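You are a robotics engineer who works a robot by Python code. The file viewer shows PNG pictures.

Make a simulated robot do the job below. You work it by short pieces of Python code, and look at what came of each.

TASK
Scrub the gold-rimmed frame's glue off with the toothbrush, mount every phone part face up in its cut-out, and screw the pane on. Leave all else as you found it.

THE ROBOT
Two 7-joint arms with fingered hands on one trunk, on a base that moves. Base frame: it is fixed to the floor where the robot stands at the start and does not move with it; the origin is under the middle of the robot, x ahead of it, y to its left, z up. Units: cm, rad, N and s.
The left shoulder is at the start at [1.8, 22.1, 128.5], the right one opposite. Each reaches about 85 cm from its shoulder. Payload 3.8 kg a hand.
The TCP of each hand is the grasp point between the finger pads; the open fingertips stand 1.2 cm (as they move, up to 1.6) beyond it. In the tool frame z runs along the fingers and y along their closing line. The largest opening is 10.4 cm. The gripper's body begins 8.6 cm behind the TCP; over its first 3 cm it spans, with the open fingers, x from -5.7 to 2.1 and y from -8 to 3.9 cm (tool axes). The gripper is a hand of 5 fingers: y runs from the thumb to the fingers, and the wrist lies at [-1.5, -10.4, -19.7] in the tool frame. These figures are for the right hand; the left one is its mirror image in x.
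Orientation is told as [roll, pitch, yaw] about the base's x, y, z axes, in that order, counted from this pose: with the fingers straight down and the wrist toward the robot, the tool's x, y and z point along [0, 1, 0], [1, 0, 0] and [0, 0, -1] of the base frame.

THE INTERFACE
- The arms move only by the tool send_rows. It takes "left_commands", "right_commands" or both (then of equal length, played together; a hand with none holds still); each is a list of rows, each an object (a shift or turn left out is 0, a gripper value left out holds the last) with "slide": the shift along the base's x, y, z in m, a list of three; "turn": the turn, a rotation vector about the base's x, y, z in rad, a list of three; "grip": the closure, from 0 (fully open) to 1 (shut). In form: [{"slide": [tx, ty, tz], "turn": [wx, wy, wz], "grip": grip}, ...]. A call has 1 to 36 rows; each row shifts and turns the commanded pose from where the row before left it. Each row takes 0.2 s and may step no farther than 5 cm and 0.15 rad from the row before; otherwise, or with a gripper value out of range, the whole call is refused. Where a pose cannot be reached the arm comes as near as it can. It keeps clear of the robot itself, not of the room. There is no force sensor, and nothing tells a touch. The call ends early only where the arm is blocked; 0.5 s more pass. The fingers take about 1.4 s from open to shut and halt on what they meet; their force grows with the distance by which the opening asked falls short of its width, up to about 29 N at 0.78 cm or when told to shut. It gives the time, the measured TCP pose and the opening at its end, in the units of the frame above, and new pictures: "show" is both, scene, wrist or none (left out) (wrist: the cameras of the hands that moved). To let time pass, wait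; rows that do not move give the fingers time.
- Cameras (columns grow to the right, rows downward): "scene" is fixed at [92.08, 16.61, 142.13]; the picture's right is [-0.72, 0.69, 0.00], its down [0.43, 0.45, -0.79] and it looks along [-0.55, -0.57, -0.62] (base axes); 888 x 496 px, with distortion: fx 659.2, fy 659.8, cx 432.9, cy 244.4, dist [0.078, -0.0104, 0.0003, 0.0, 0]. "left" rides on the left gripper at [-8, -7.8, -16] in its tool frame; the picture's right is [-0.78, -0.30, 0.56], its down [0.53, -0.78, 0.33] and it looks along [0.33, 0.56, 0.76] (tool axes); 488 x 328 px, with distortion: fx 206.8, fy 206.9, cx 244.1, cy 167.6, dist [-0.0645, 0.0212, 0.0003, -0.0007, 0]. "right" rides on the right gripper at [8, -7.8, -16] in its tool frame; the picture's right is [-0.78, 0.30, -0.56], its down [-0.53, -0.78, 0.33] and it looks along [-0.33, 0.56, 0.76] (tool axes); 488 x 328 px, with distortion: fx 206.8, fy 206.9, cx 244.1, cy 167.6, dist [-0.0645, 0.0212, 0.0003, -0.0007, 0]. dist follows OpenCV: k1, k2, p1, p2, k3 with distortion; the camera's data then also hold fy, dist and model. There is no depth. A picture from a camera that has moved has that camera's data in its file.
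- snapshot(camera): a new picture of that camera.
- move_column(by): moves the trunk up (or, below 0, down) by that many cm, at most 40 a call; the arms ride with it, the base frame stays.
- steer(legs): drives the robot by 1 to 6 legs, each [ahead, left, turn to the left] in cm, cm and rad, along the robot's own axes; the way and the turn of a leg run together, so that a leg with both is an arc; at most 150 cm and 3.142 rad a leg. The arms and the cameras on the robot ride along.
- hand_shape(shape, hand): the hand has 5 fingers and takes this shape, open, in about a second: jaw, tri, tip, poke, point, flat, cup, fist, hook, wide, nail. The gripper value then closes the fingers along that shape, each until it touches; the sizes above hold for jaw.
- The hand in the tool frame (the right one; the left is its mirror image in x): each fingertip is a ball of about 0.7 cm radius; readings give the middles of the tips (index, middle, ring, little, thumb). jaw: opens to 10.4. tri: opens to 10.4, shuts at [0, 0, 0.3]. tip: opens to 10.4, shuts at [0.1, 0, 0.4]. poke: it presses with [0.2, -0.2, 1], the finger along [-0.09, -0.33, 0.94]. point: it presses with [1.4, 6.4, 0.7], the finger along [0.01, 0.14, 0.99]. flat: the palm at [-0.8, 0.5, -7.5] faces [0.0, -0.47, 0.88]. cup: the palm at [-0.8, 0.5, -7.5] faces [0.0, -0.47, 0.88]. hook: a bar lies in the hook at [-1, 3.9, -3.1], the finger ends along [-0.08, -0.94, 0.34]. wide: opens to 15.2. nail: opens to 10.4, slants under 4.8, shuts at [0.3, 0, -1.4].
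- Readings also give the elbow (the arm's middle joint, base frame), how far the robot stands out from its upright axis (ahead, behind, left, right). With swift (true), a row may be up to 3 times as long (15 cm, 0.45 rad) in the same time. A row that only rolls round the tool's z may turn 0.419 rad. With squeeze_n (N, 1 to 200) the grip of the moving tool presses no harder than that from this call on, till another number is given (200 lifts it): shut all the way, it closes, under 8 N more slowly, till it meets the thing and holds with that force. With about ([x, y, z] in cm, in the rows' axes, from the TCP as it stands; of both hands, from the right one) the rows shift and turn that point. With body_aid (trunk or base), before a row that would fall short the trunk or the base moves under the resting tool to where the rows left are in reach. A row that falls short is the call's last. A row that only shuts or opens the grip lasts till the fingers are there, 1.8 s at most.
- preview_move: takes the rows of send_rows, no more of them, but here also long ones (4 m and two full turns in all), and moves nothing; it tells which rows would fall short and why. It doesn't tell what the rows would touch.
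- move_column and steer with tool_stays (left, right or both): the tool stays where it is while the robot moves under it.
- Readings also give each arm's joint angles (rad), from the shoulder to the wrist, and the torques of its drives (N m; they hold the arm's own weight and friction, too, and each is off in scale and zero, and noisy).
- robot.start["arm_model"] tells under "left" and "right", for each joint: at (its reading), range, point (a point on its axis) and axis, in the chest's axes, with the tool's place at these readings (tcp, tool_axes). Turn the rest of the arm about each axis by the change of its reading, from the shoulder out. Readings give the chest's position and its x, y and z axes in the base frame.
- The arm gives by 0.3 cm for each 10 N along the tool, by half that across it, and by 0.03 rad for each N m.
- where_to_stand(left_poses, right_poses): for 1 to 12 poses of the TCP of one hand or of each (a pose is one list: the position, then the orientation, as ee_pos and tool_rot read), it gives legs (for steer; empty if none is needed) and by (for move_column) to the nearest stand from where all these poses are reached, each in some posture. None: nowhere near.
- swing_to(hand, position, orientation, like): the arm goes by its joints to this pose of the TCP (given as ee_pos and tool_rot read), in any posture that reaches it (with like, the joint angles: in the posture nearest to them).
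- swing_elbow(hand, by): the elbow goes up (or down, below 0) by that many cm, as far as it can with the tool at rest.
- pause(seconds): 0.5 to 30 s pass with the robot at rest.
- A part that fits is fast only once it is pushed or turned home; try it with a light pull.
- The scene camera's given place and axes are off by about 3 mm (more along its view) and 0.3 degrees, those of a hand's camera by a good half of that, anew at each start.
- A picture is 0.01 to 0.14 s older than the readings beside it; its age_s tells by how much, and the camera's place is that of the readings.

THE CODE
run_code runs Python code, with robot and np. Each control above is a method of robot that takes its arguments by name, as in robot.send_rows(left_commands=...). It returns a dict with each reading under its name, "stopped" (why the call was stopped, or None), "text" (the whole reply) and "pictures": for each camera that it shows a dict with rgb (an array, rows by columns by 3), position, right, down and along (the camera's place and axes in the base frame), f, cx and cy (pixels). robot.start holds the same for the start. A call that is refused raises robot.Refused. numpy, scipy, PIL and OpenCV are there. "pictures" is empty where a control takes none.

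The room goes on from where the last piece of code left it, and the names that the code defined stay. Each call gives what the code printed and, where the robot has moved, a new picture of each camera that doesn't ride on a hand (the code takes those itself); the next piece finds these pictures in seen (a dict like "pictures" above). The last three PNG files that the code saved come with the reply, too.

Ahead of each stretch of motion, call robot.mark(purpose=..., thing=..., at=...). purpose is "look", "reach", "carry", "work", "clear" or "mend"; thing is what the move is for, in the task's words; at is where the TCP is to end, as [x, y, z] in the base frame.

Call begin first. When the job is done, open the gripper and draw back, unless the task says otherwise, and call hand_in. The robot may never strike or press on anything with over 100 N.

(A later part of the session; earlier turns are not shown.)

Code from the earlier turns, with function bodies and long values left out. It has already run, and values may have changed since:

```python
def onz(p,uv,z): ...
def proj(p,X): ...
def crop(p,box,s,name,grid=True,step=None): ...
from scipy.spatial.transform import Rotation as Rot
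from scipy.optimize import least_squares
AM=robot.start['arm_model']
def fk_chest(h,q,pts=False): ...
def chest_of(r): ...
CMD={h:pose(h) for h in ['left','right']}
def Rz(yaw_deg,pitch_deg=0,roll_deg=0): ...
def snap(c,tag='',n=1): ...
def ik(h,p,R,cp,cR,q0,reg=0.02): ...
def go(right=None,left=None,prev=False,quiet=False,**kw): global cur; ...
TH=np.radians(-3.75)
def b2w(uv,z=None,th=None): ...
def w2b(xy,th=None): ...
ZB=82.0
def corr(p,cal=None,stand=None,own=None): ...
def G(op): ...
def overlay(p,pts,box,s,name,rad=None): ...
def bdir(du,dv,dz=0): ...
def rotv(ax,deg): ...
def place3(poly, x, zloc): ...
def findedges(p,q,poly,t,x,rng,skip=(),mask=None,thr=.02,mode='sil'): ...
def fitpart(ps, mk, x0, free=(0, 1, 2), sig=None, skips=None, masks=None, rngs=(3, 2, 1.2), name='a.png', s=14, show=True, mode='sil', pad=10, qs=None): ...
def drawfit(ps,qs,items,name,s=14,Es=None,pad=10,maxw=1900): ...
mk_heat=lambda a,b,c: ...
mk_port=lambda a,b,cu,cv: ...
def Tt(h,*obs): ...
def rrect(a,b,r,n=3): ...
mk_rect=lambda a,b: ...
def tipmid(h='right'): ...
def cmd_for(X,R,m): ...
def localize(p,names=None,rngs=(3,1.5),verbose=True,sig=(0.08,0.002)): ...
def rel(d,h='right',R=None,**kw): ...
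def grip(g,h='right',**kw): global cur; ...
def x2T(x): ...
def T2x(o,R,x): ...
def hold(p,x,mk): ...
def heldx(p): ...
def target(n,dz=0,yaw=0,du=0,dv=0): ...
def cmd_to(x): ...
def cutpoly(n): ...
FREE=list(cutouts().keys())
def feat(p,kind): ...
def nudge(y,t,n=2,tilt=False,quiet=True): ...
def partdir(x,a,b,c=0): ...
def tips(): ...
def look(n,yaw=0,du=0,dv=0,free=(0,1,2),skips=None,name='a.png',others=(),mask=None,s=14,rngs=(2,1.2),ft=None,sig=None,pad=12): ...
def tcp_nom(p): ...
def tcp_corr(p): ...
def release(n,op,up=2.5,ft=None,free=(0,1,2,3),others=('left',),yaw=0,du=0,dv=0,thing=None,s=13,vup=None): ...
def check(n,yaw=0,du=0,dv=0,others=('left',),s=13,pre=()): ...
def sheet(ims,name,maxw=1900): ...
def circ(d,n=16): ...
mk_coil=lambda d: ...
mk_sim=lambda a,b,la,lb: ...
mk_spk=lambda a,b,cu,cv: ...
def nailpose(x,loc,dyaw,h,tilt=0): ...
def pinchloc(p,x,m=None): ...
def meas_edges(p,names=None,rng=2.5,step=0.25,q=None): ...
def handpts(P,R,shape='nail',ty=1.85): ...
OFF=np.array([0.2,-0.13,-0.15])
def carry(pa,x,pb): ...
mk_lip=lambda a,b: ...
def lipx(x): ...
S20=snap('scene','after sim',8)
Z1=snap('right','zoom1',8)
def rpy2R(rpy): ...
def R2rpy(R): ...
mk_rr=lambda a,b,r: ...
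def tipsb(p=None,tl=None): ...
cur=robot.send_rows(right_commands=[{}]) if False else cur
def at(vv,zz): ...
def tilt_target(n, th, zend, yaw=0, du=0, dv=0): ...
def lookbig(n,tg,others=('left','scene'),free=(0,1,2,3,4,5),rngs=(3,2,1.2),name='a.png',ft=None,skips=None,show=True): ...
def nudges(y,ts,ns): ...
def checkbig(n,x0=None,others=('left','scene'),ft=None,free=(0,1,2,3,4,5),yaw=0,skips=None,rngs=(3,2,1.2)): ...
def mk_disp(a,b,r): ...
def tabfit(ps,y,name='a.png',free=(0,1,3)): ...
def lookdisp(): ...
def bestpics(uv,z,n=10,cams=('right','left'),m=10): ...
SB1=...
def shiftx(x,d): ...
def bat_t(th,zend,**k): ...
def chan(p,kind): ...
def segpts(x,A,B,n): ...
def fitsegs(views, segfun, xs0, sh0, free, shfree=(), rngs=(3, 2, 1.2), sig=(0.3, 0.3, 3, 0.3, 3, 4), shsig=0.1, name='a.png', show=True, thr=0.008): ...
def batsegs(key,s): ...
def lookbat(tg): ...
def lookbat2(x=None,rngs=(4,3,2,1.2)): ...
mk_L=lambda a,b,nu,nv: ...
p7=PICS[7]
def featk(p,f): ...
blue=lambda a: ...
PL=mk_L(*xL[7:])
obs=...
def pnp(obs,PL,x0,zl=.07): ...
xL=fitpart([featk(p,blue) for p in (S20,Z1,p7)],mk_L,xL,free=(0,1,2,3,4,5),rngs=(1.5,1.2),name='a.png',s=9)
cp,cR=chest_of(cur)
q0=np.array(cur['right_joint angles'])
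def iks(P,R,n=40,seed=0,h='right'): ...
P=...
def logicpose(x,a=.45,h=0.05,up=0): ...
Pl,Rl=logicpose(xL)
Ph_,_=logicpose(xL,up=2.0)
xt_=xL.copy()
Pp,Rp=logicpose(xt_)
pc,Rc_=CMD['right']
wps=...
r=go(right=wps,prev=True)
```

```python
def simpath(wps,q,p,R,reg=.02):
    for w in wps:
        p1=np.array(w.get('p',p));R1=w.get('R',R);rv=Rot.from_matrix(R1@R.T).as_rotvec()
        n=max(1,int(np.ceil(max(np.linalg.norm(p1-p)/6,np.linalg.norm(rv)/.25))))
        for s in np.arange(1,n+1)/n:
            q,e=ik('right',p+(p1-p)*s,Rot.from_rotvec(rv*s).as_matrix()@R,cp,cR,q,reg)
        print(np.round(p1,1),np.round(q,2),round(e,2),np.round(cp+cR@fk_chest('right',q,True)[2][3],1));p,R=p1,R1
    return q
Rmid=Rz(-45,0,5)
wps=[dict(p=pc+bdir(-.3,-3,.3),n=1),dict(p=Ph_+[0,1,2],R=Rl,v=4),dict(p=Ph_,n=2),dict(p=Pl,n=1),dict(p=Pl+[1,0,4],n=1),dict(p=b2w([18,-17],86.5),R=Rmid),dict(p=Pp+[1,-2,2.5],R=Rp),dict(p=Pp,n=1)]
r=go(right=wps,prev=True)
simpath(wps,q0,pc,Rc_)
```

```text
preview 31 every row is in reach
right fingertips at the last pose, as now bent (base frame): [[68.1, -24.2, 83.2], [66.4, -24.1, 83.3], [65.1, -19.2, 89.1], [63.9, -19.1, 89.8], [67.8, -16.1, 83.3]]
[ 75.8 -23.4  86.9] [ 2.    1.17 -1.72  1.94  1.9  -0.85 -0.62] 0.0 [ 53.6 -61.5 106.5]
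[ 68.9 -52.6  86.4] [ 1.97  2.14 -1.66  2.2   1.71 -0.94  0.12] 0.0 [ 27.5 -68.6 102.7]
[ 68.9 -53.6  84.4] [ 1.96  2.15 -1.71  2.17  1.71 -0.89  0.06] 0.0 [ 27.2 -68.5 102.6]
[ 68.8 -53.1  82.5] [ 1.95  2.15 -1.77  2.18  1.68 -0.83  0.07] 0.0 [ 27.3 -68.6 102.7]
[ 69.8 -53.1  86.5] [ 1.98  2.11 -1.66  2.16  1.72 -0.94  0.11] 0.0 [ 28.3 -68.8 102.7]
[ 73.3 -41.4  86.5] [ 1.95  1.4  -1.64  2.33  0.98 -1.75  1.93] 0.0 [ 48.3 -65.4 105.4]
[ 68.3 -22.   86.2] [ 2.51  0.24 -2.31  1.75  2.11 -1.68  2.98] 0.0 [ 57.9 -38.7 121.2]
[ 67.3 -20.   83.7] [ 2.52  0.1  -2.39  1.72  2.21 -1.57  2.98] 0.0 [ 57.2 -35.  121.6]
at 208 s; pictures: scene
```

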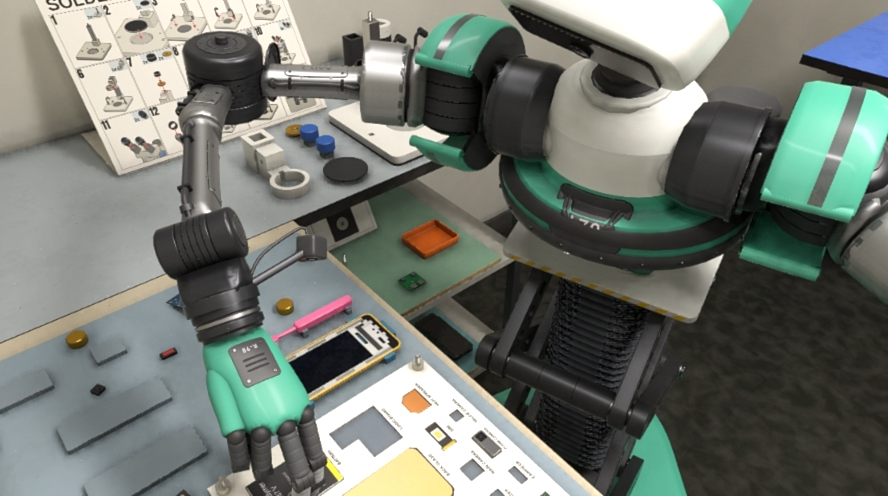

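```python
qs_=corr(S20)
for n,base,top in (('stand',(375,88),(371,13)),('black tube',(353,76),(352,36)),('white block',(258,170),(255,133))):
    X=onz(qs_,np.array([base],float),80.8)[0]
    zz=min(np.arange(80,110,.1),key=lambda z:np.linalg.norm(proj(qs_,[X[0],X[1],z])-top));print(n,np.round(X,1),round(zz,1))
print(proj(qs_,[27.3,-68.6,102.7]),proj(qs_,[27.3,-68.6,81]))
crop(SB1,(230,0,470,200),5,'a.png')
```

```text
Traceback (most recent call last):
  File "code144", line 4, in <module>
    zz=min(np.arange(80,110,.1),key=lambda z:np.linalg.norm(proj(qs_,[X[0],X[1],z])-top));print(n,np.round(X,1),round(zz,1))
  File "code144", line 4, in <lambda>
    zz=min(np.arange(80,110,.1),key=lambda z:np.linalg.norm(proj(qs_,[X[0],X[1],z])-top));print(n,np.round(X,1),round(zz,1))
                                                                      ~^^^
IndexError: invalid index to scalar variable.
at 208 s; pictures: none, as the robot has not moved
```

```python
for n,base,top in (('stand',(375,88),(371,13)),('black tube',(353,76),(352,36)),('white block',(258,170),(255,133))):
    X=np.array(onz(qs_,np.array([base],float),80.8)).reshape(-1)
    zz=min(np.arange(80,110,.1),key=lambda z:np.linalg.norm(proj(qs_,[X[0],X[1],z])-top));print(n,np.round(X,1),round(zz,1))
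print(proj(qs_,[27.3,-68.6,102.7]),proj(qs_,[27.3,-68.6,81]))
crop(SB1,(230,0,470,200),5,'a.png')
```

```text
stand [  8.3 -88.8  80.8] 96.7
black tube [  7.9 -96.9  80.8] 89.7
white block [ 44.9 -77.1  80.8] 87.9
[357.946  34.773] [366.333 152.074]
at 208 s; pictures: a.png
```

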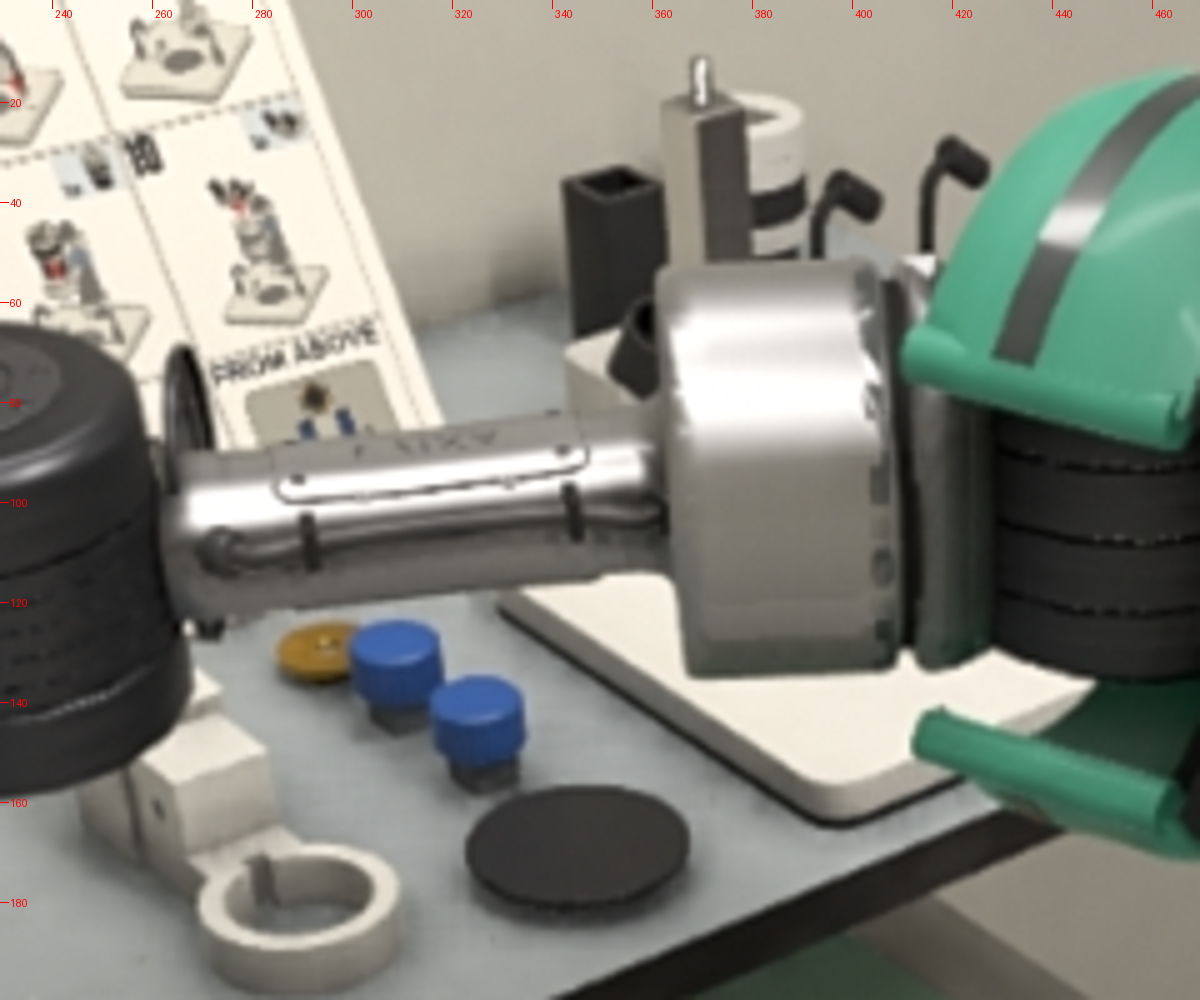

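```python
robot.mark(purpose='reach',thing='logic board',at=list(map(float,Pl)))
go(right=[dict(p=pc+bdir(-.3,-3,.3),n=1,g=G(6.2)),dict(p=Ph_+[0,1,2],R=Rl,v=4),dict(p=Ph_,n=2)])
LG1=snap('right','logic1',8);localize(LG1,FREE);W=tipsb(LG1);SL1=snap('scene','logic1',6)
xL1=fitpart([featk(p,blue) for p in (LG1,S20,Z1,p7)],mk_L,xL,free=(0,1,2,3,4,5),rngs=(2.5,1.5,1.2),name='a.png',s=9)
xL2=fitpart([featk(LG1,blue)],mk_L,xL1,free=(0,1,2),rngs=(1.5,1.2),show=False)
o,Rx=x2T(xL2);print(np.round((W[[0,1,4]]-o)@Rx,2))
crop(LG1,(165,140,295,270),8,'b.png')
```

```text
right t 211.4 pos [ 69.14 -53.77  84.21] err [ 0.25 -0.13 -0.18] rpy [14.6 -1.9 12.7] open 6.21 elbow [27.19, -68.48, 100.81] q [2.042, 2.159, -1.738, 2.169, 1.693, -0.939, 0.063] chest [24.59, -19.56, 105.23]
loc right 33 res 0.08 [-0.003  0.054  0.08 ] [ 0.069 -0.002  0.006]
   index [ 18.12 -27.59] 84.34 [0.89 3.79 0.33]
   middle [ 18.6  -29.21] 83.88 [-0.86  3.77  0.35]
   thumb [ 11.06 -30.65] 83.93 [ 0.   -3.86  0.25]
fit [ 14.63  -29.44  107.014  81.769  -0.886 -14.455   0.1     5.79    5.38    0.8    -0.205] res [(28, 0.28), (68, 0.15), (42, 0.12), (28, 0.09)]
fit [ 14.624 -29.569 106.394  81.769  -0.886 -14.455   0.1     5.79    5.38    0.8    -0.205] res [(51, 0.15)]
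[[ 1.52 -3.95  2.2 ]
 [-0.23 -3.95  2.18]
 [ 0.51  3.69  2.16]]
at 211 s; pictures: scene, a.png, b.png
```

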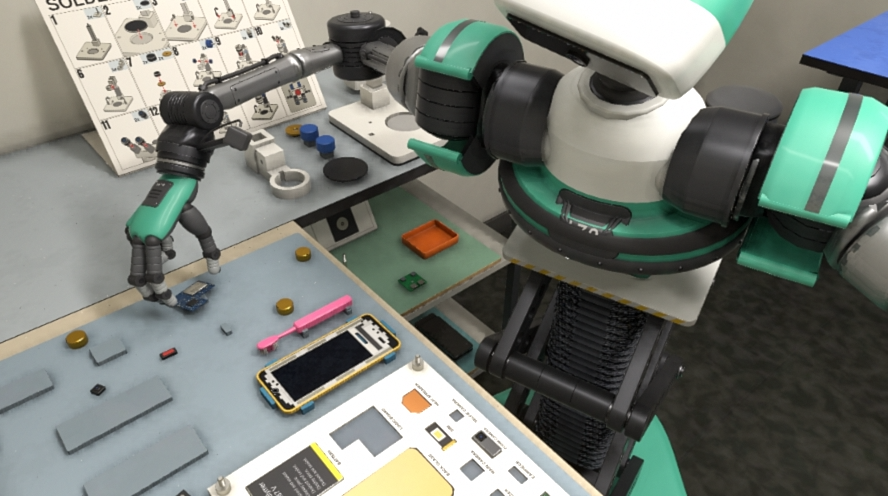

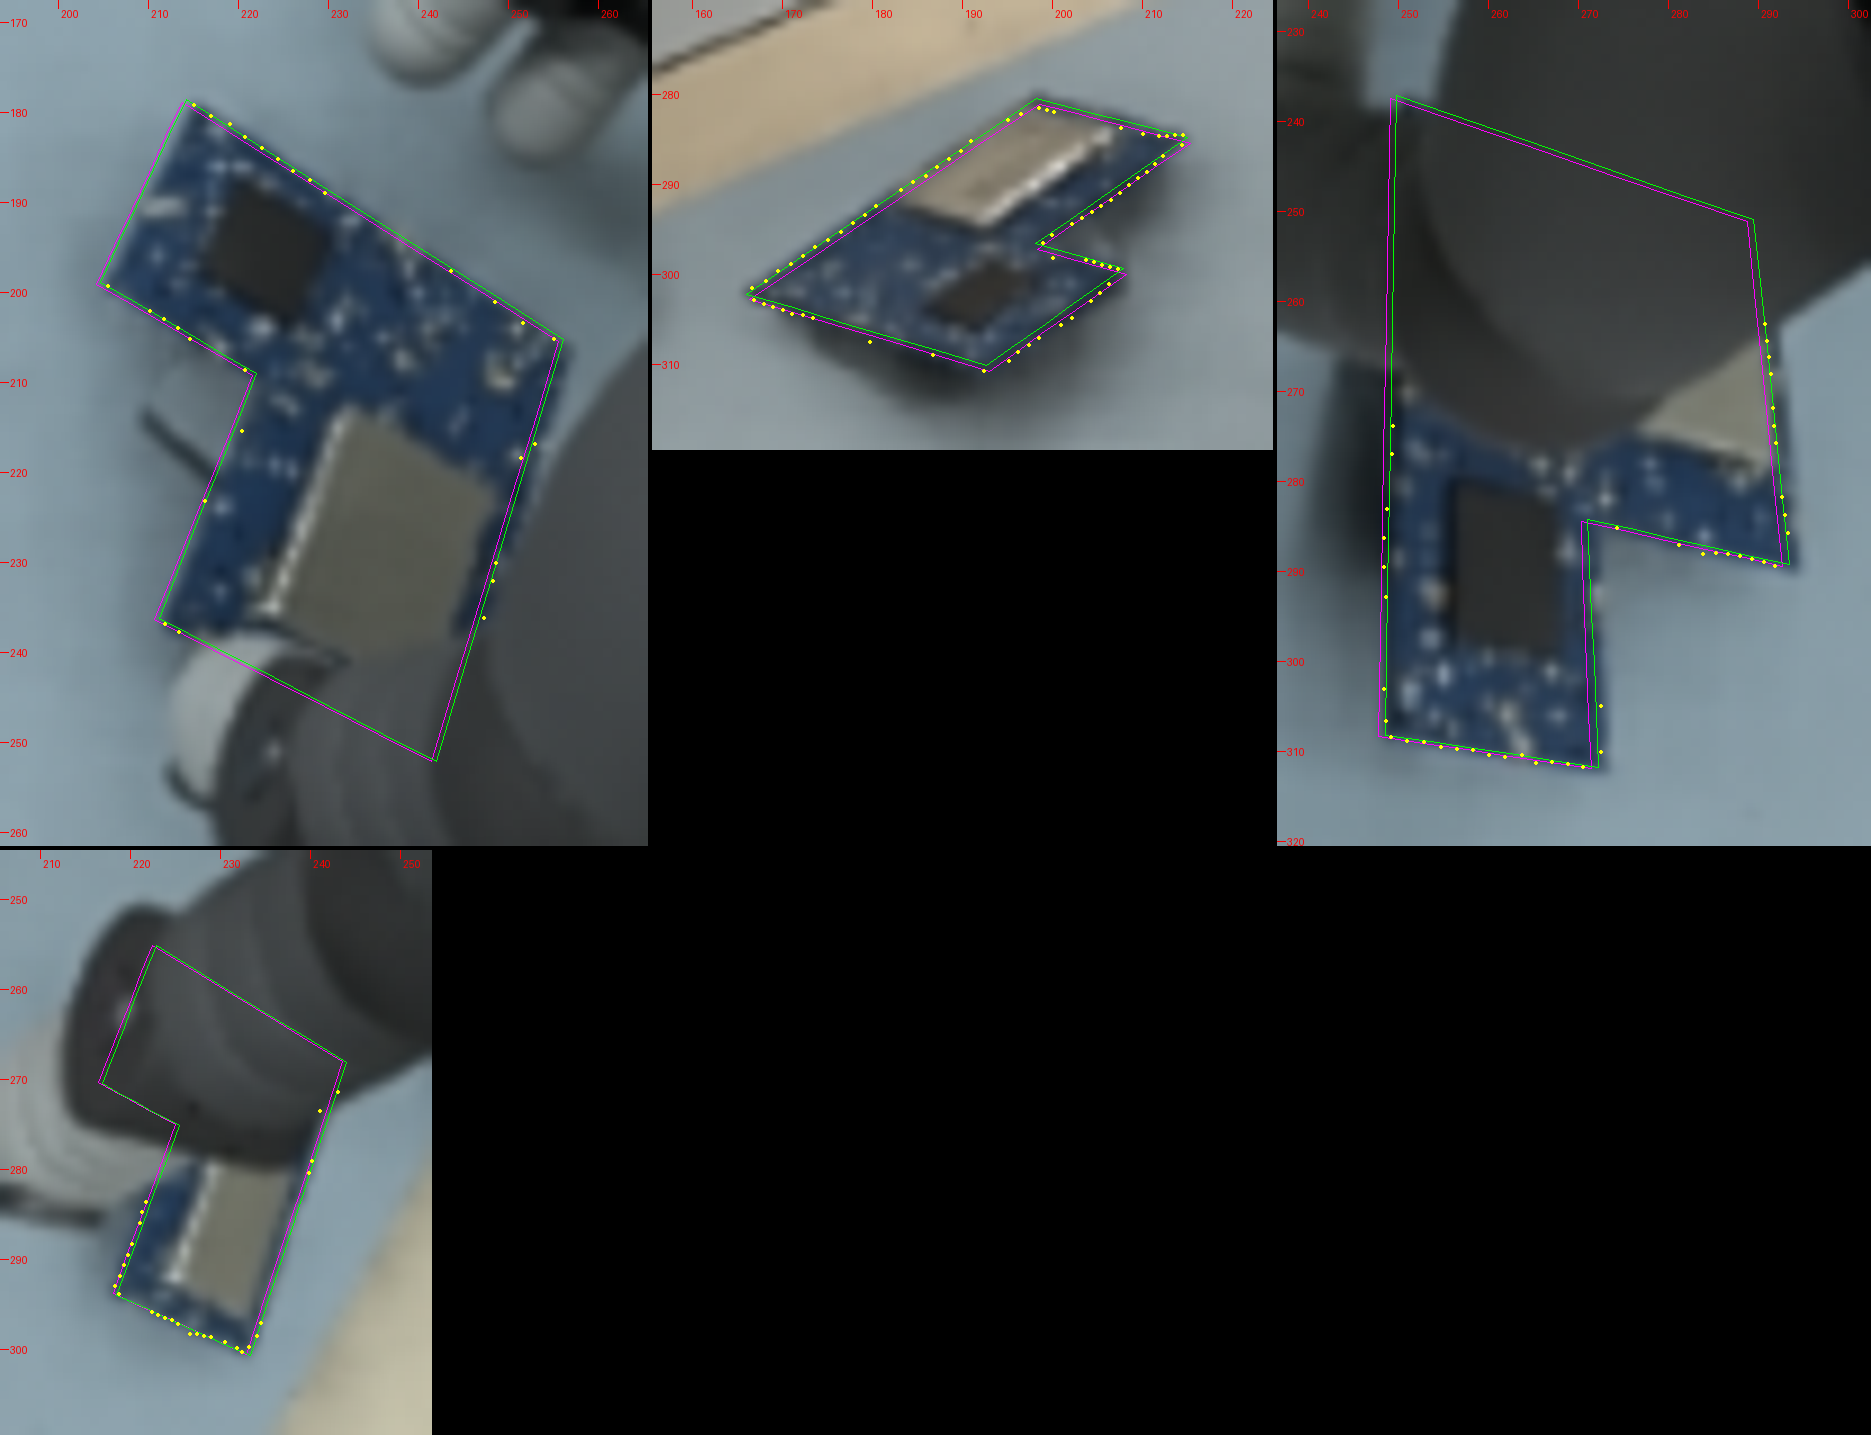

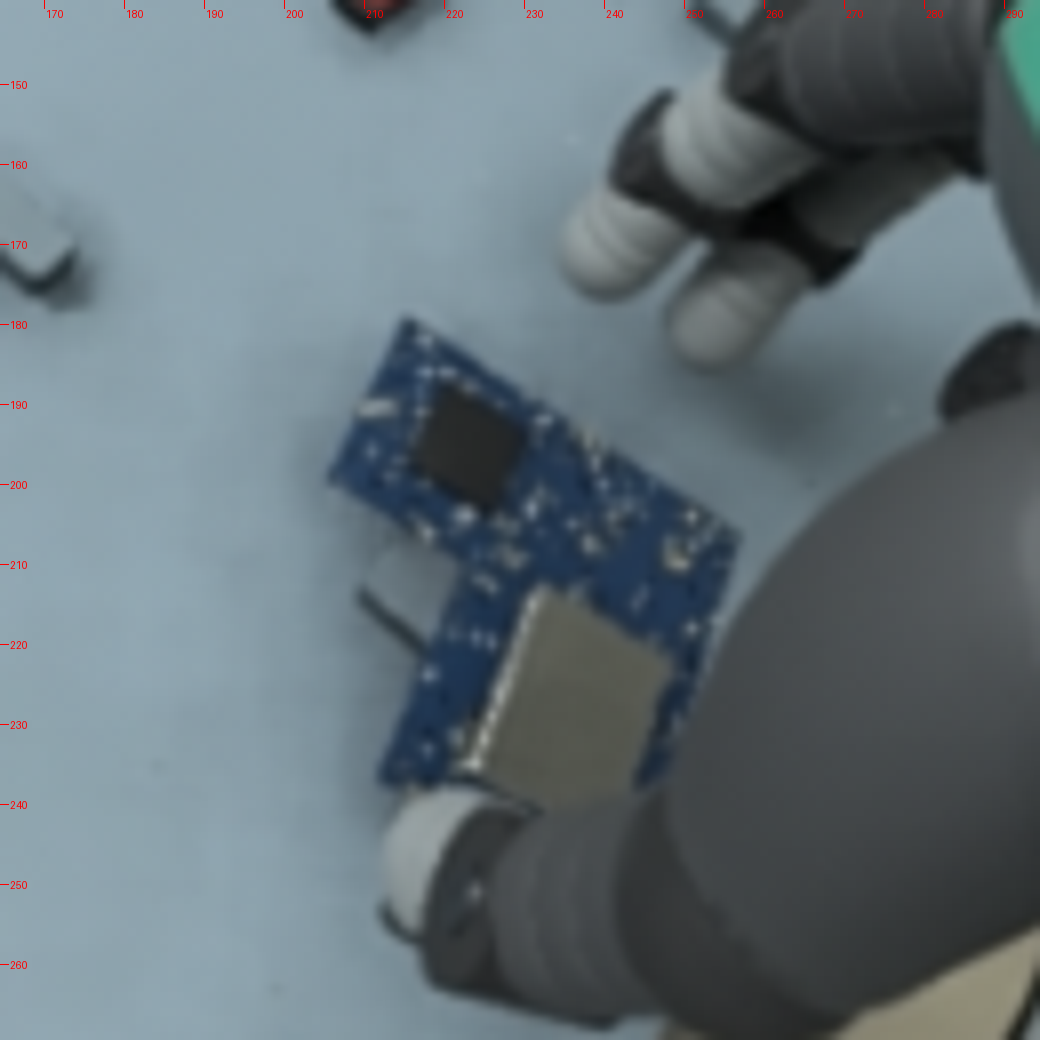

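```python
pc,Rc_=CMD['right']
d=Rx@[-.12,.13,-2.13]
go(right=[dict(p=pc+Rx@[-.12,.13,-1.2],n=2),dict(p=pc+d,n=3)])
LG2=snap('right','logic2',8);localize(LG2,FREE);W=tipsb(LG2)
xL3=fitpart([featk(LG2,blue)],mk_L,xL2,free=(0,1,2),rngs=(2.5,1.5,1.2),show=False)
o,Rx=x2T(xL3);loc=(W[[0,1,4]]-o)@Rx;print(np.round(loc,2))
if loc[:,2].max()<.16 and loc[2,0]<.56:
    grip(1,squeeze_n=5)
    LG3=snap('right','logic3',8);localize(LG3,FREE);W=tipsb(LG3);SL3=snap('scene','logic3',6)
    xL4=fitpart([featk(LG3,blue),featk(SL3,blue)],mk_L,xL3,free=(0,1,2,3,4,5),rngs=(3,2,1.2),sig={3:.05,4:1,5:1},s=10)
    o,Rx=x2T(xL4);print(np.round((W[[0,1,4]]-o)@Rx,2))
```

```text
right t 212.6 pos [ 69.02 -53.44  82.33] err [ 0.32 -0.19  0.03] rpy [14.6 -1.9 12.7] open 6.2 elbow [27.2, -68.36, 100.98] q [2.019, 2.159, -1.784, 2.178, 1.667, -0.878, 0.061] chest [24.56, -19.55, 105.24]
loc right 28 res 0.09 [0.002 0.024 0.038] [ 0.029 -0.097  0.05 ]
   index [ 17.97 -27.14] 82.44 [0.89 3.79 0.33]
   middle [ 18.46 -28.75] 81.99 [-0.86  3.77  0.35]
   thumb [ 10.92 -30.19] 82.03 [ 0.   -3.86  0.25]
fit [ 14.609 -29.493 106.482  81.769  -0.886 -14.455   0.1     5.79    5.38    0.8    -0.205] res [(48, 0.15)]
[[ 1.43 -3.9   0.26]
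 [-0.32 -3.91  0.25]
 [ 0.43  3.74  0.21]]
at 213 s; pictures: scene
```

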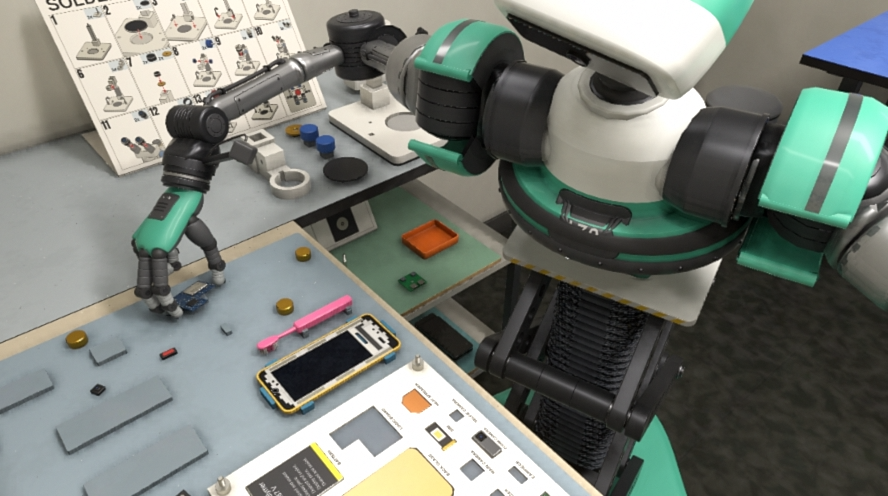

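```python
print(cur['right_joint torques'])
pc,Rc_=CMD['right']
go(right=[dict(p=pc+Rx@[-.02,.08,-.19],n=1)]);print(cur['right_joint torques'])
LG2=snap('right','logic2',8);localize(LG2,FREE);W=tipsb(LG2)
xL3=fitpart([featk(LG2,blue)],mk_L,xL2,free=(0,1,2),rngs=(2.5,1.5,1.2),show=False)
o,Rx=x2T(xL3);loc=(W[[0,1,4]]-o)@Rx;print(np.round(loc,2))
overlay(LG2,W[[0,1,4]],(195,150,285,265),8,'a.png',rad=.7)
```

```text
[-1.08, -2.64, 6.09, 1.08, 0.05, 0.31, -0.03]
right t 213.2 pos [ 69.   -53.42  82.31] err [ 0.38 -0.18  0.2 ] rpy [14.4 -1.8 13. ] open 6.15 elbow [27.2, -68.36, 100.98] q [2.018, 2.161, -1.782, 2.178, 1.667, -0.88, 0.061] chest [24.55, -19.53, 105.24]
[-2.02, -1.82, 5.16, 1.28, -0.02, -0.16, -0.07]
loc right 29 res 0.07 [0.    0.003 0.004] [ 0.001 -0.025  0.016]
   index [ 17.92 -27.23] 82.51 [0.89 3.79 0.33]
   middle [ 18.41 -28.85] 82.06 [-0.86  3.77  0.35]
   thumb [ 10.87 -30.3 ] 82.13 [ 0.   -3.86  0.25]
fit [ 14.724 -29.616 106.525  81.769  -0.886 -14.455   0.1     5.79    5.38    0.8    -0.205] res [(47, 0.12)]
[[ 1.52 -3.75  0.32]
 [-0.23 -3.76  0.3 ]
 [ 0.52  3.89  0.3 ]]
at 213 s; pictures: scene, a.png
```

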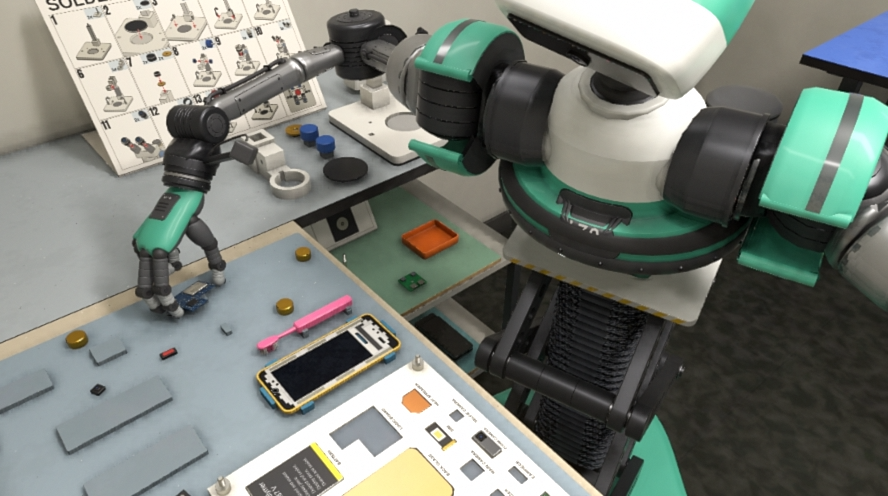

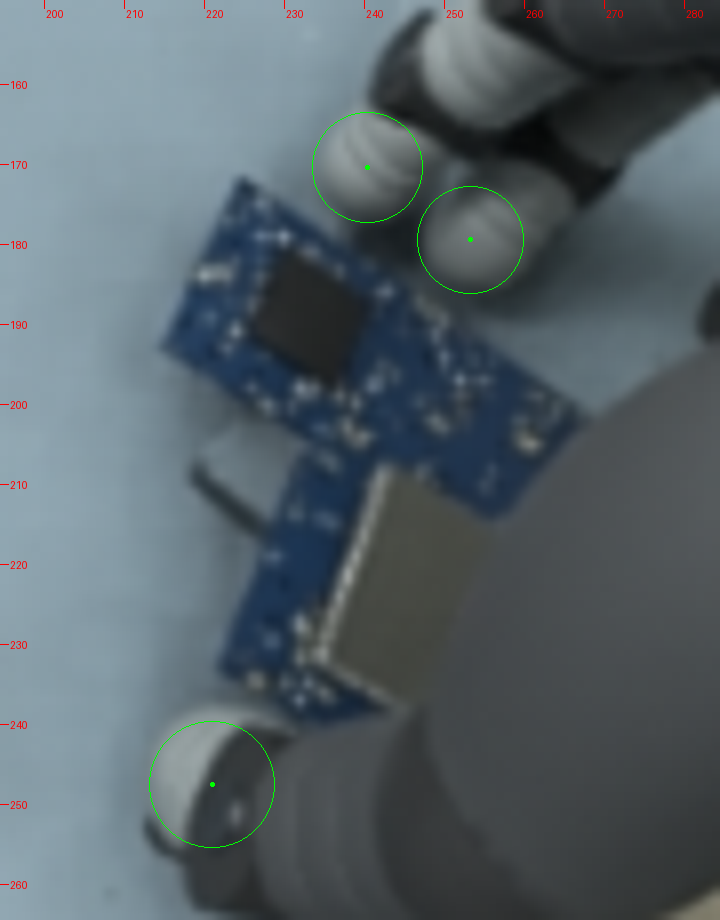

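```python
SL2=snap('scene','logic2',10)
overlay(SL2,W[[0,1,4]],(150,262,235,325),14,'a.png',rad=.7)
xo=fitpart([LG2],mk_L,xL3,free=(0,1,2,3,4,5),rngs=(1.5,1.2),show=False,sig={3:.5,4:1,5:1})
o2,Rx2=x2T(xo);print(np.round((W[[0,1,4]]-o2)@Rx2,2))
xo=fitpart([LG1],mk_L,xL2,free=(0,1,2,3,4,5,7,8,9,10),rngs=(1.5,1.2),show=True,name='b.png',sig={3:.5,4:1,5:1,7:.02,8:.02,9:.05,10:.05})
```

```text
fit [ 14.664 -29.596 106.567  81.866  -1.013 -14.565   0.1     5.79    5.38    0.8    -0.205] res [(56, 0.1)]
[[ 1.46 -3.8   0.22]
 [-0.29 -3.81  0.21]
 [ 0.46  3.83  0.22]]
fit [ 14.613 -29.551 106.355  81.815  -1.003 -14.477   0.1     5.79    5.38    0.796  -0.202] res [(71, 0.1)]
at 213 s; pictures: a.png, b.png
```

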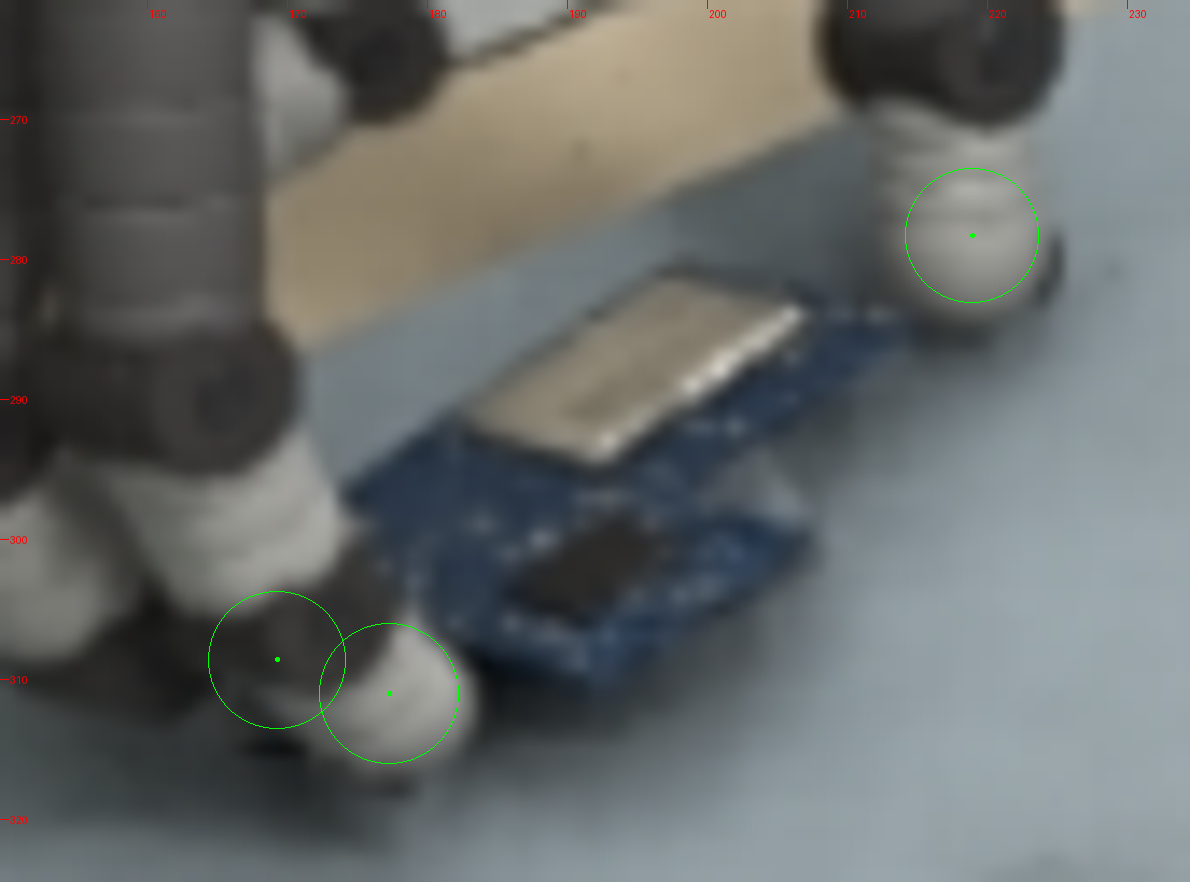

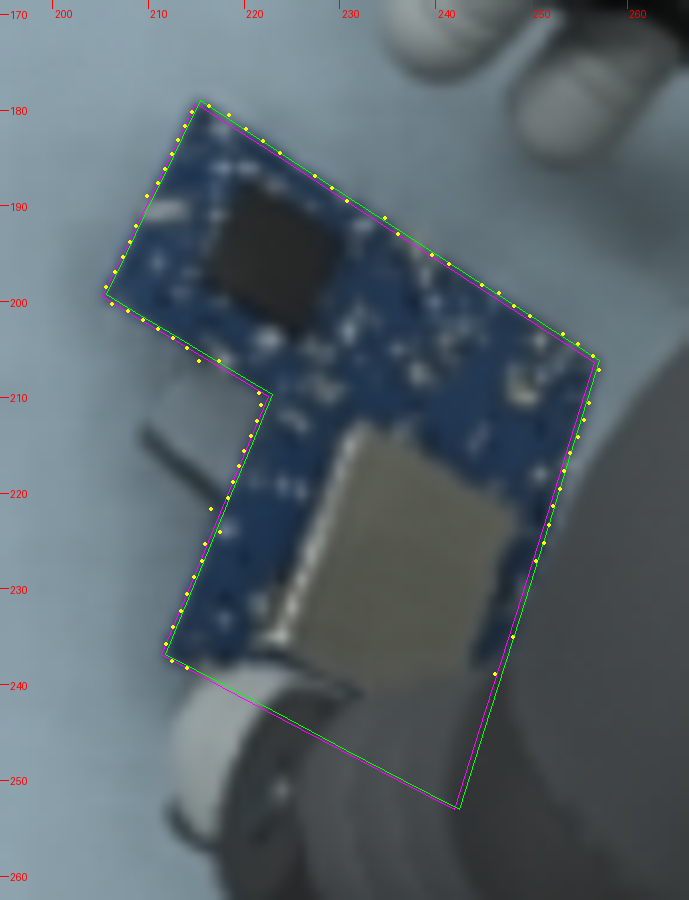

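```python
pc,Rc_=CMD['right']
Q=rotv(Rx[:,1],3.0);piv=pc+Rc_@[-.86,3.77,.35]
print(np.degrees(R2rpy(Q@Rc_)))
go(right=[dict(p=piv+Q@(pc-piv)+[0,0,.33]+Rx@[-.03,-.05,0],R=Q@Rc_,n=2)]);print(cur['right_joint torques'])
grip(1,squeeze_n=6)
LG3=snap('right','logic3',8);W=tipsb(LG3);SL3=snap('scene','logic3',6)
xL4=fitpart([LG3],mk_L,xo*0+np.r_[14.66,-29.58,106.5,81.85,-1,-14.5,xL[6:]],free=(0,1,2,3,4,5),rngs=(4,3,2,1.2),sig={3:.1,4:1,5:2},s=10)
o,Rx=x2T(xL4);print(np.round((W[[0,1,4]]-o)@Rx,2))
```

```text
[11.739 -1.875 12.751]
right t 214.1 pos [ 68.97 -53.41  82.32] err [ 0.3  -0.18 -0.07] rpy [11.4 -1.7 13. ] open 6.35 elbow [27.0, -68.41, 100.75] q [2.028, 2.161, -1.787, 2.208, 1.587, -0.892, 0.101] chest [24.55, -19.33, 105.3]
[-0.39, -2.58, 7.17, 0.99, -0.04, 0.66, 0.02]
grip 215.3 open 5.1 [0.87, 3.12, 0.41] [-0.81, 3.05, 0.36] [0.05, -3.69, 0.29] pos [69.04, -53.39, 82.34] None
   index [ 17.42 -27.42] 82.22 [0.87 3.12 0.41]
   middle [ 17.84 -29.02] 81.93 [-0.81  3.05  0.36]
   thumb [ 11.15 -30.21] 81.95 [ 0.05 -3.69  0.29]
fit [ 14.699 -29.627 108.799  81.531  -1.191 -15.985   0.1     5.79    5.38    0.8    -0.205] res [(53, 0.11)]
[[ 1.35 -3.29  0.26]
 [-0.31 -3.18  0.44]
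 [ 0.68  3.54  0.32]]
at 215 s; pictures: scene, a.png
```

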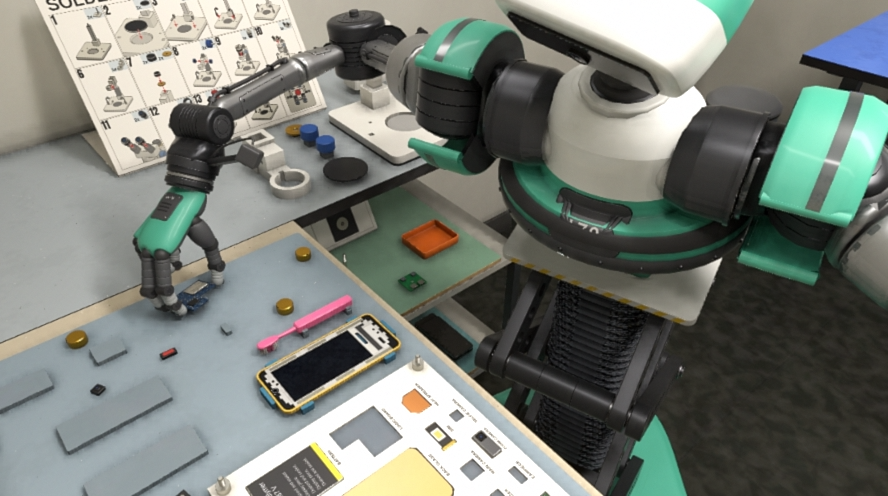

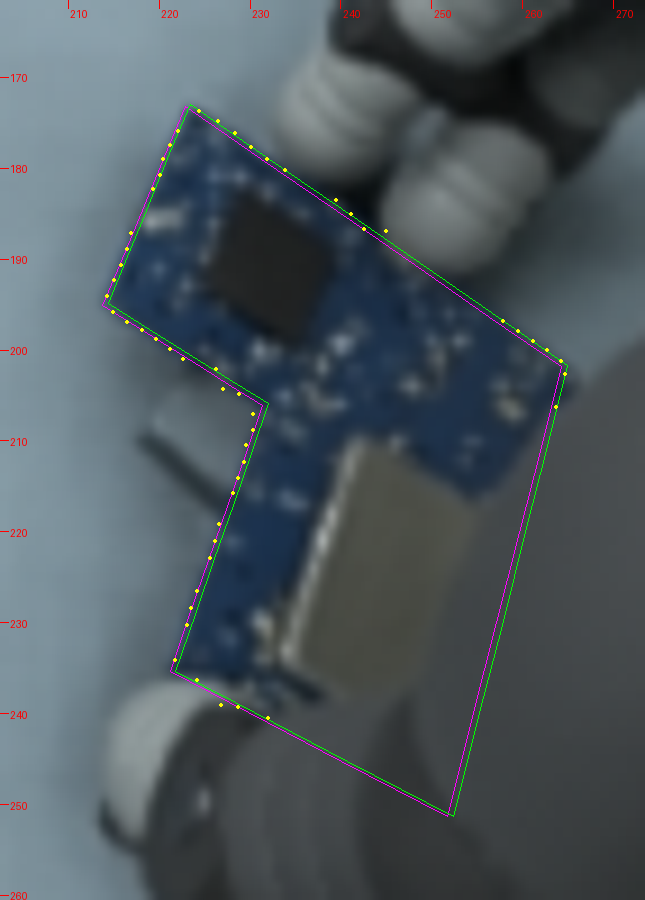

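```python
LG3=snap('right','logic3',8);SL3=snap('scene','logic3',10)
x0=np.r_[14.6,-29.6,108,81.82,-1,-14.5,xL[6:]]
xL4=fitpart([LG3],mk_L,x0,free=(0,1,2),rngs=(3,2,1.2),s=10,skips={0:(5,)})
o,Rx=x2T(xL4);print(np.round((W[[0,1,4]]-o)@Rx,2))
sheet([crop(SL2,(150,262,235,325),10,'/tmp/_t.bmp'),crop(SL3,(150,262,235,325),10,'/tmp/_t.bmp')],'b.png')
```

```text
fit [ 14.524 -29.653 107.63   81.82   -1.    -14.5     0.1     5.79    5.38    0.8    -0.205] res [(46, 0.1)]
[[ 1.31 -3.43  0.01]
 [-0.36 -3.36  0.15]
 [ 0.5   3.38  0.06]]
at 215 s; pictures: a.png, b.png
```

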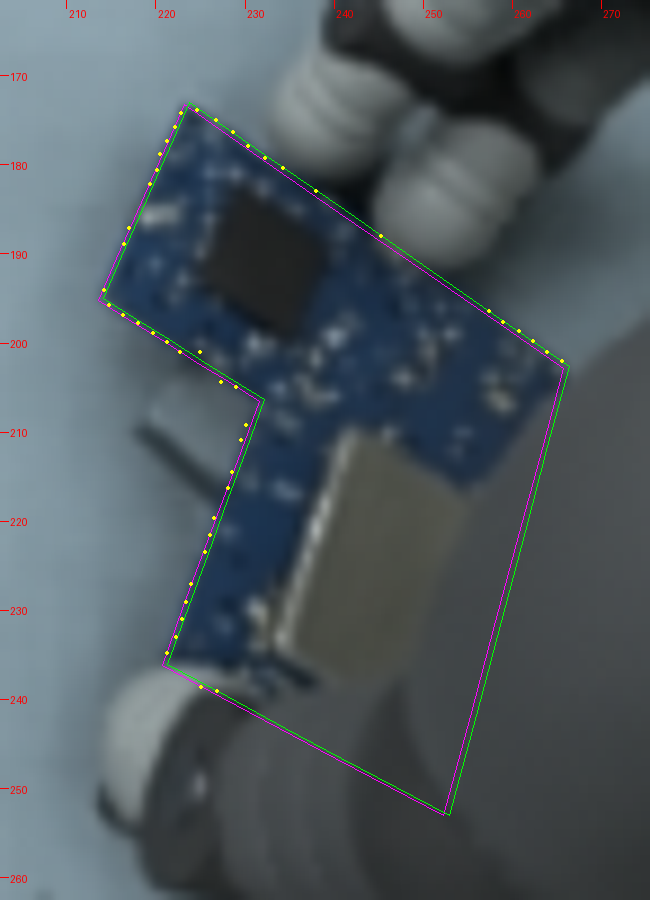

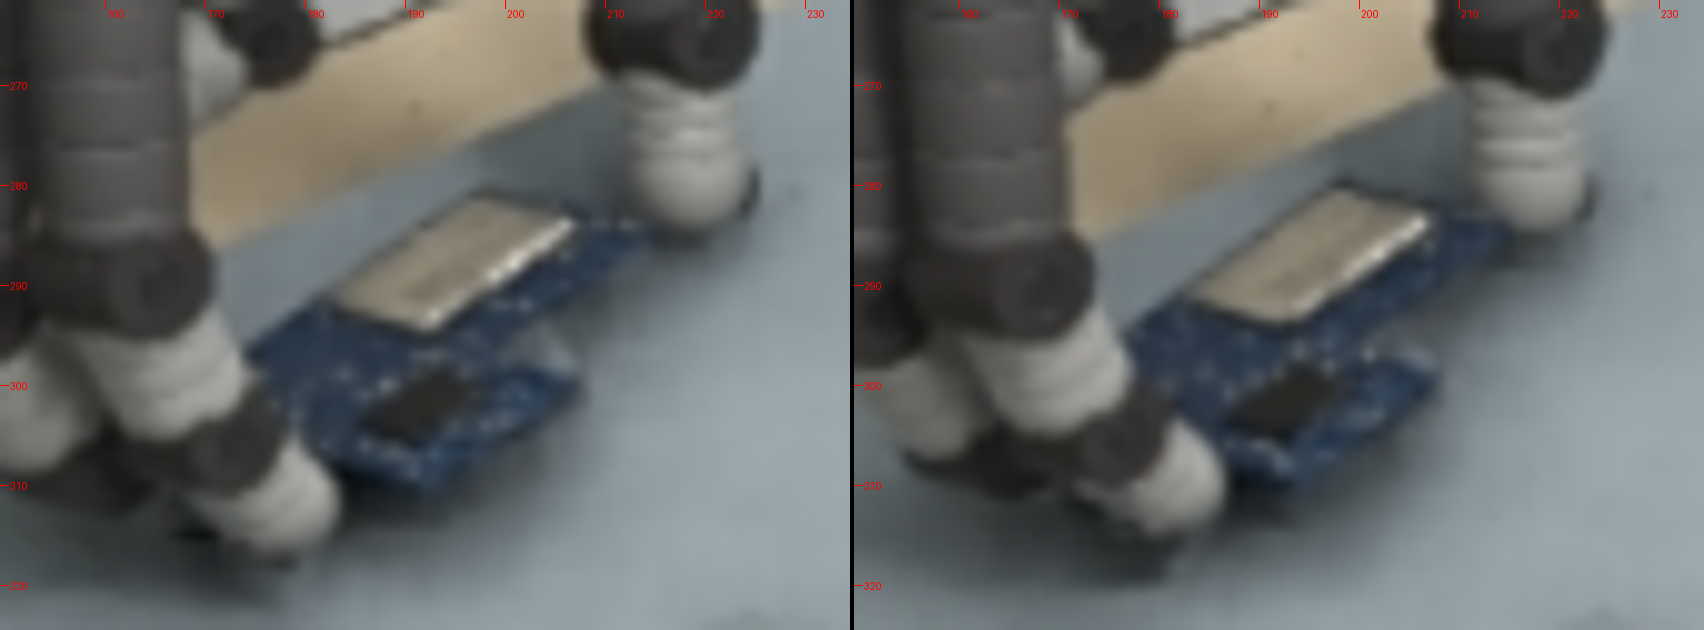

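```python
pc,Rc_=CMD['right']
robot.mark(purpose='carry',thing='logic board',at=list(map(float,Pp)))
go(right=[dict(p=pc+[0,0,.12],n=1),dict(n=2)],quiet=True);print(cur['right_fingertips'],cur['right_opening'],cur['right_ee_pos'])
go(right=[dict(p=pc+[0,0,.4],n=1),dict(p=pc+[0,0,1.3],n=2)])
LG4=snap('right','logic4',8);W=tipsb(LG4);SL4=snap('scene','logic4',10)
hold(LG3,xL4,mk_L);x=heldx(LG4);print(np.round(x,2))
xL5=fitpart([LG4,SL4],mk_L,x,free=(0,1,2,3,4,5),rngs=(4,3,2,1.2),sig={3:.15,4:2,5:4},s=10,skips={0:(5,)})
o,Rx=x2T(xL5);print(np.round((W[[0,1,4]]-o)@Rx,2))
```

```text
[[0.92, 2.19, 0.33], [-0.91, 2.23, 0.32], [-2.48, -0.6, -6.48], [-3.64, -0.62, -7.0], [0.01, -2.17, 0.21]] 3.35 [69.0, -53.34, 82.34]
right t 217.7 pos [ 68.89 -53.41  83.61] err [ 0.22 -0.18 -0.08] rpy [11.3 -1.7 12.9] open 1.61 elbow [27.3, -68.41, 101.1] q [2.03, 2.161, -1.747, 2.211, 1.607, -0.927, 0.108] chest [24.56, -19.36, 105.31]
   index [ 15.78 -27.92] 83.43 [0.91 1.51 0.4 ]
   middle [ 16.29 -29.63] 83.02 [-0.92  1.48  0.45]
   thumb [ 13.   -29.73] 83.22 [-0.01 -1.69  0.33]
in tool [-0.443 -0.311  0.438]
[ 14.44 -29.71 107.58  83.07  -0.88 -14.56   0.1    5.79   5.38   0.8   -0.2 ]
fit [ 14.429 -29.59  109.102  83.11    0.347 -20.039   0.1     5.79    5.38    0.8    -0.205] res [(24, 0.22), (41, 0.26)]
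[[ 1.18 -1.82 -0.08]
 [-0.64 -1.74  0.15]
 [ 0.35  1.4  -0.02]]
at 218 s; pictures: scene, a.png
```

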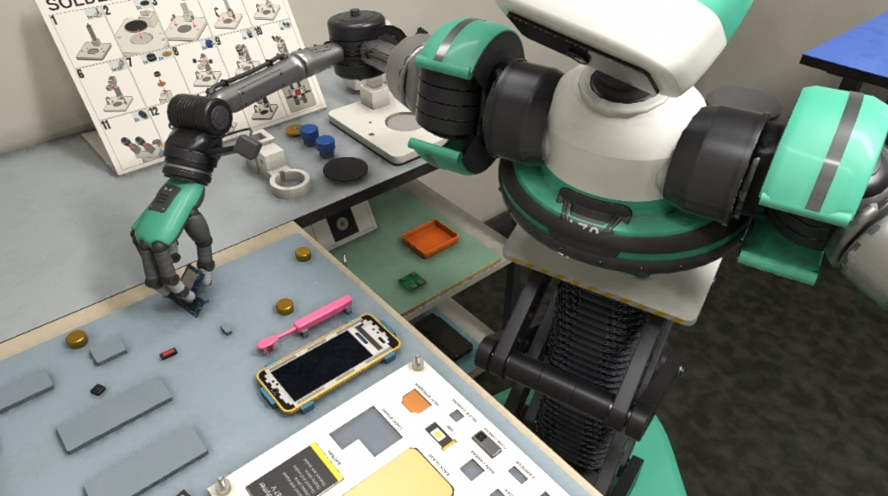

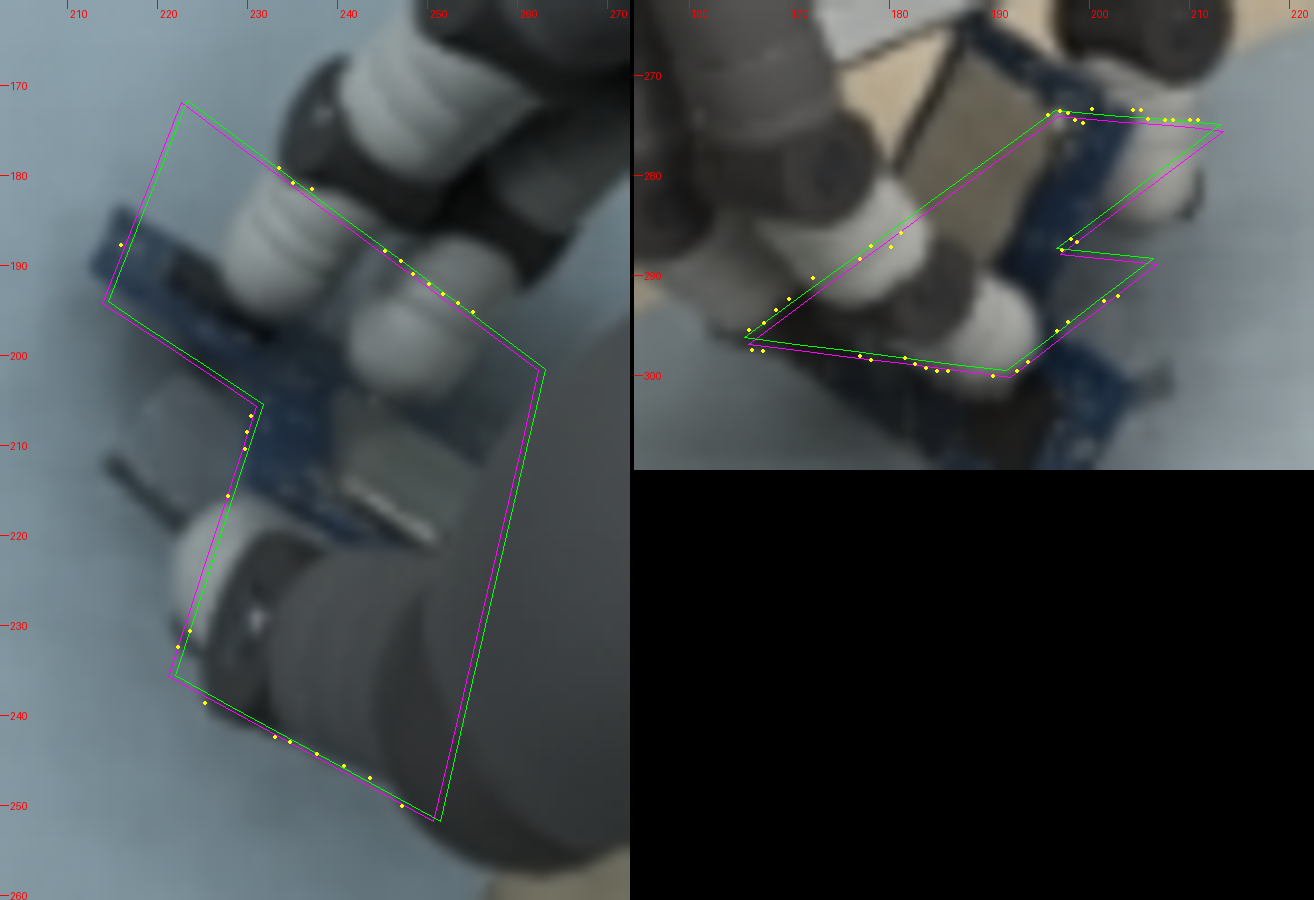

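```python
LG5=snap('right','logic5',6);SL5=snap('scene','logic5',10)
r=robot.preview_move(right_commands=[{}]);print(r['text'])
sheet([crop(LG5,(190,150,290,260),8,'/tmp/_t.bmp'),crop(SL5,(145,240,235,330),10,'/tmp/_t.bmp')],'b.png')
```

```text
every row is in reach
right fingertips at the last pose, as now bent (base frame): [[70.1, -52.1, 83.4], [70.5, -53.8, 83.1], [68.9, -57.0, 88.5], [69.0, -58.2, 88.9], [67.3, -53.6, 83.3]]
at 218 s; pictures: scene, b.png
```

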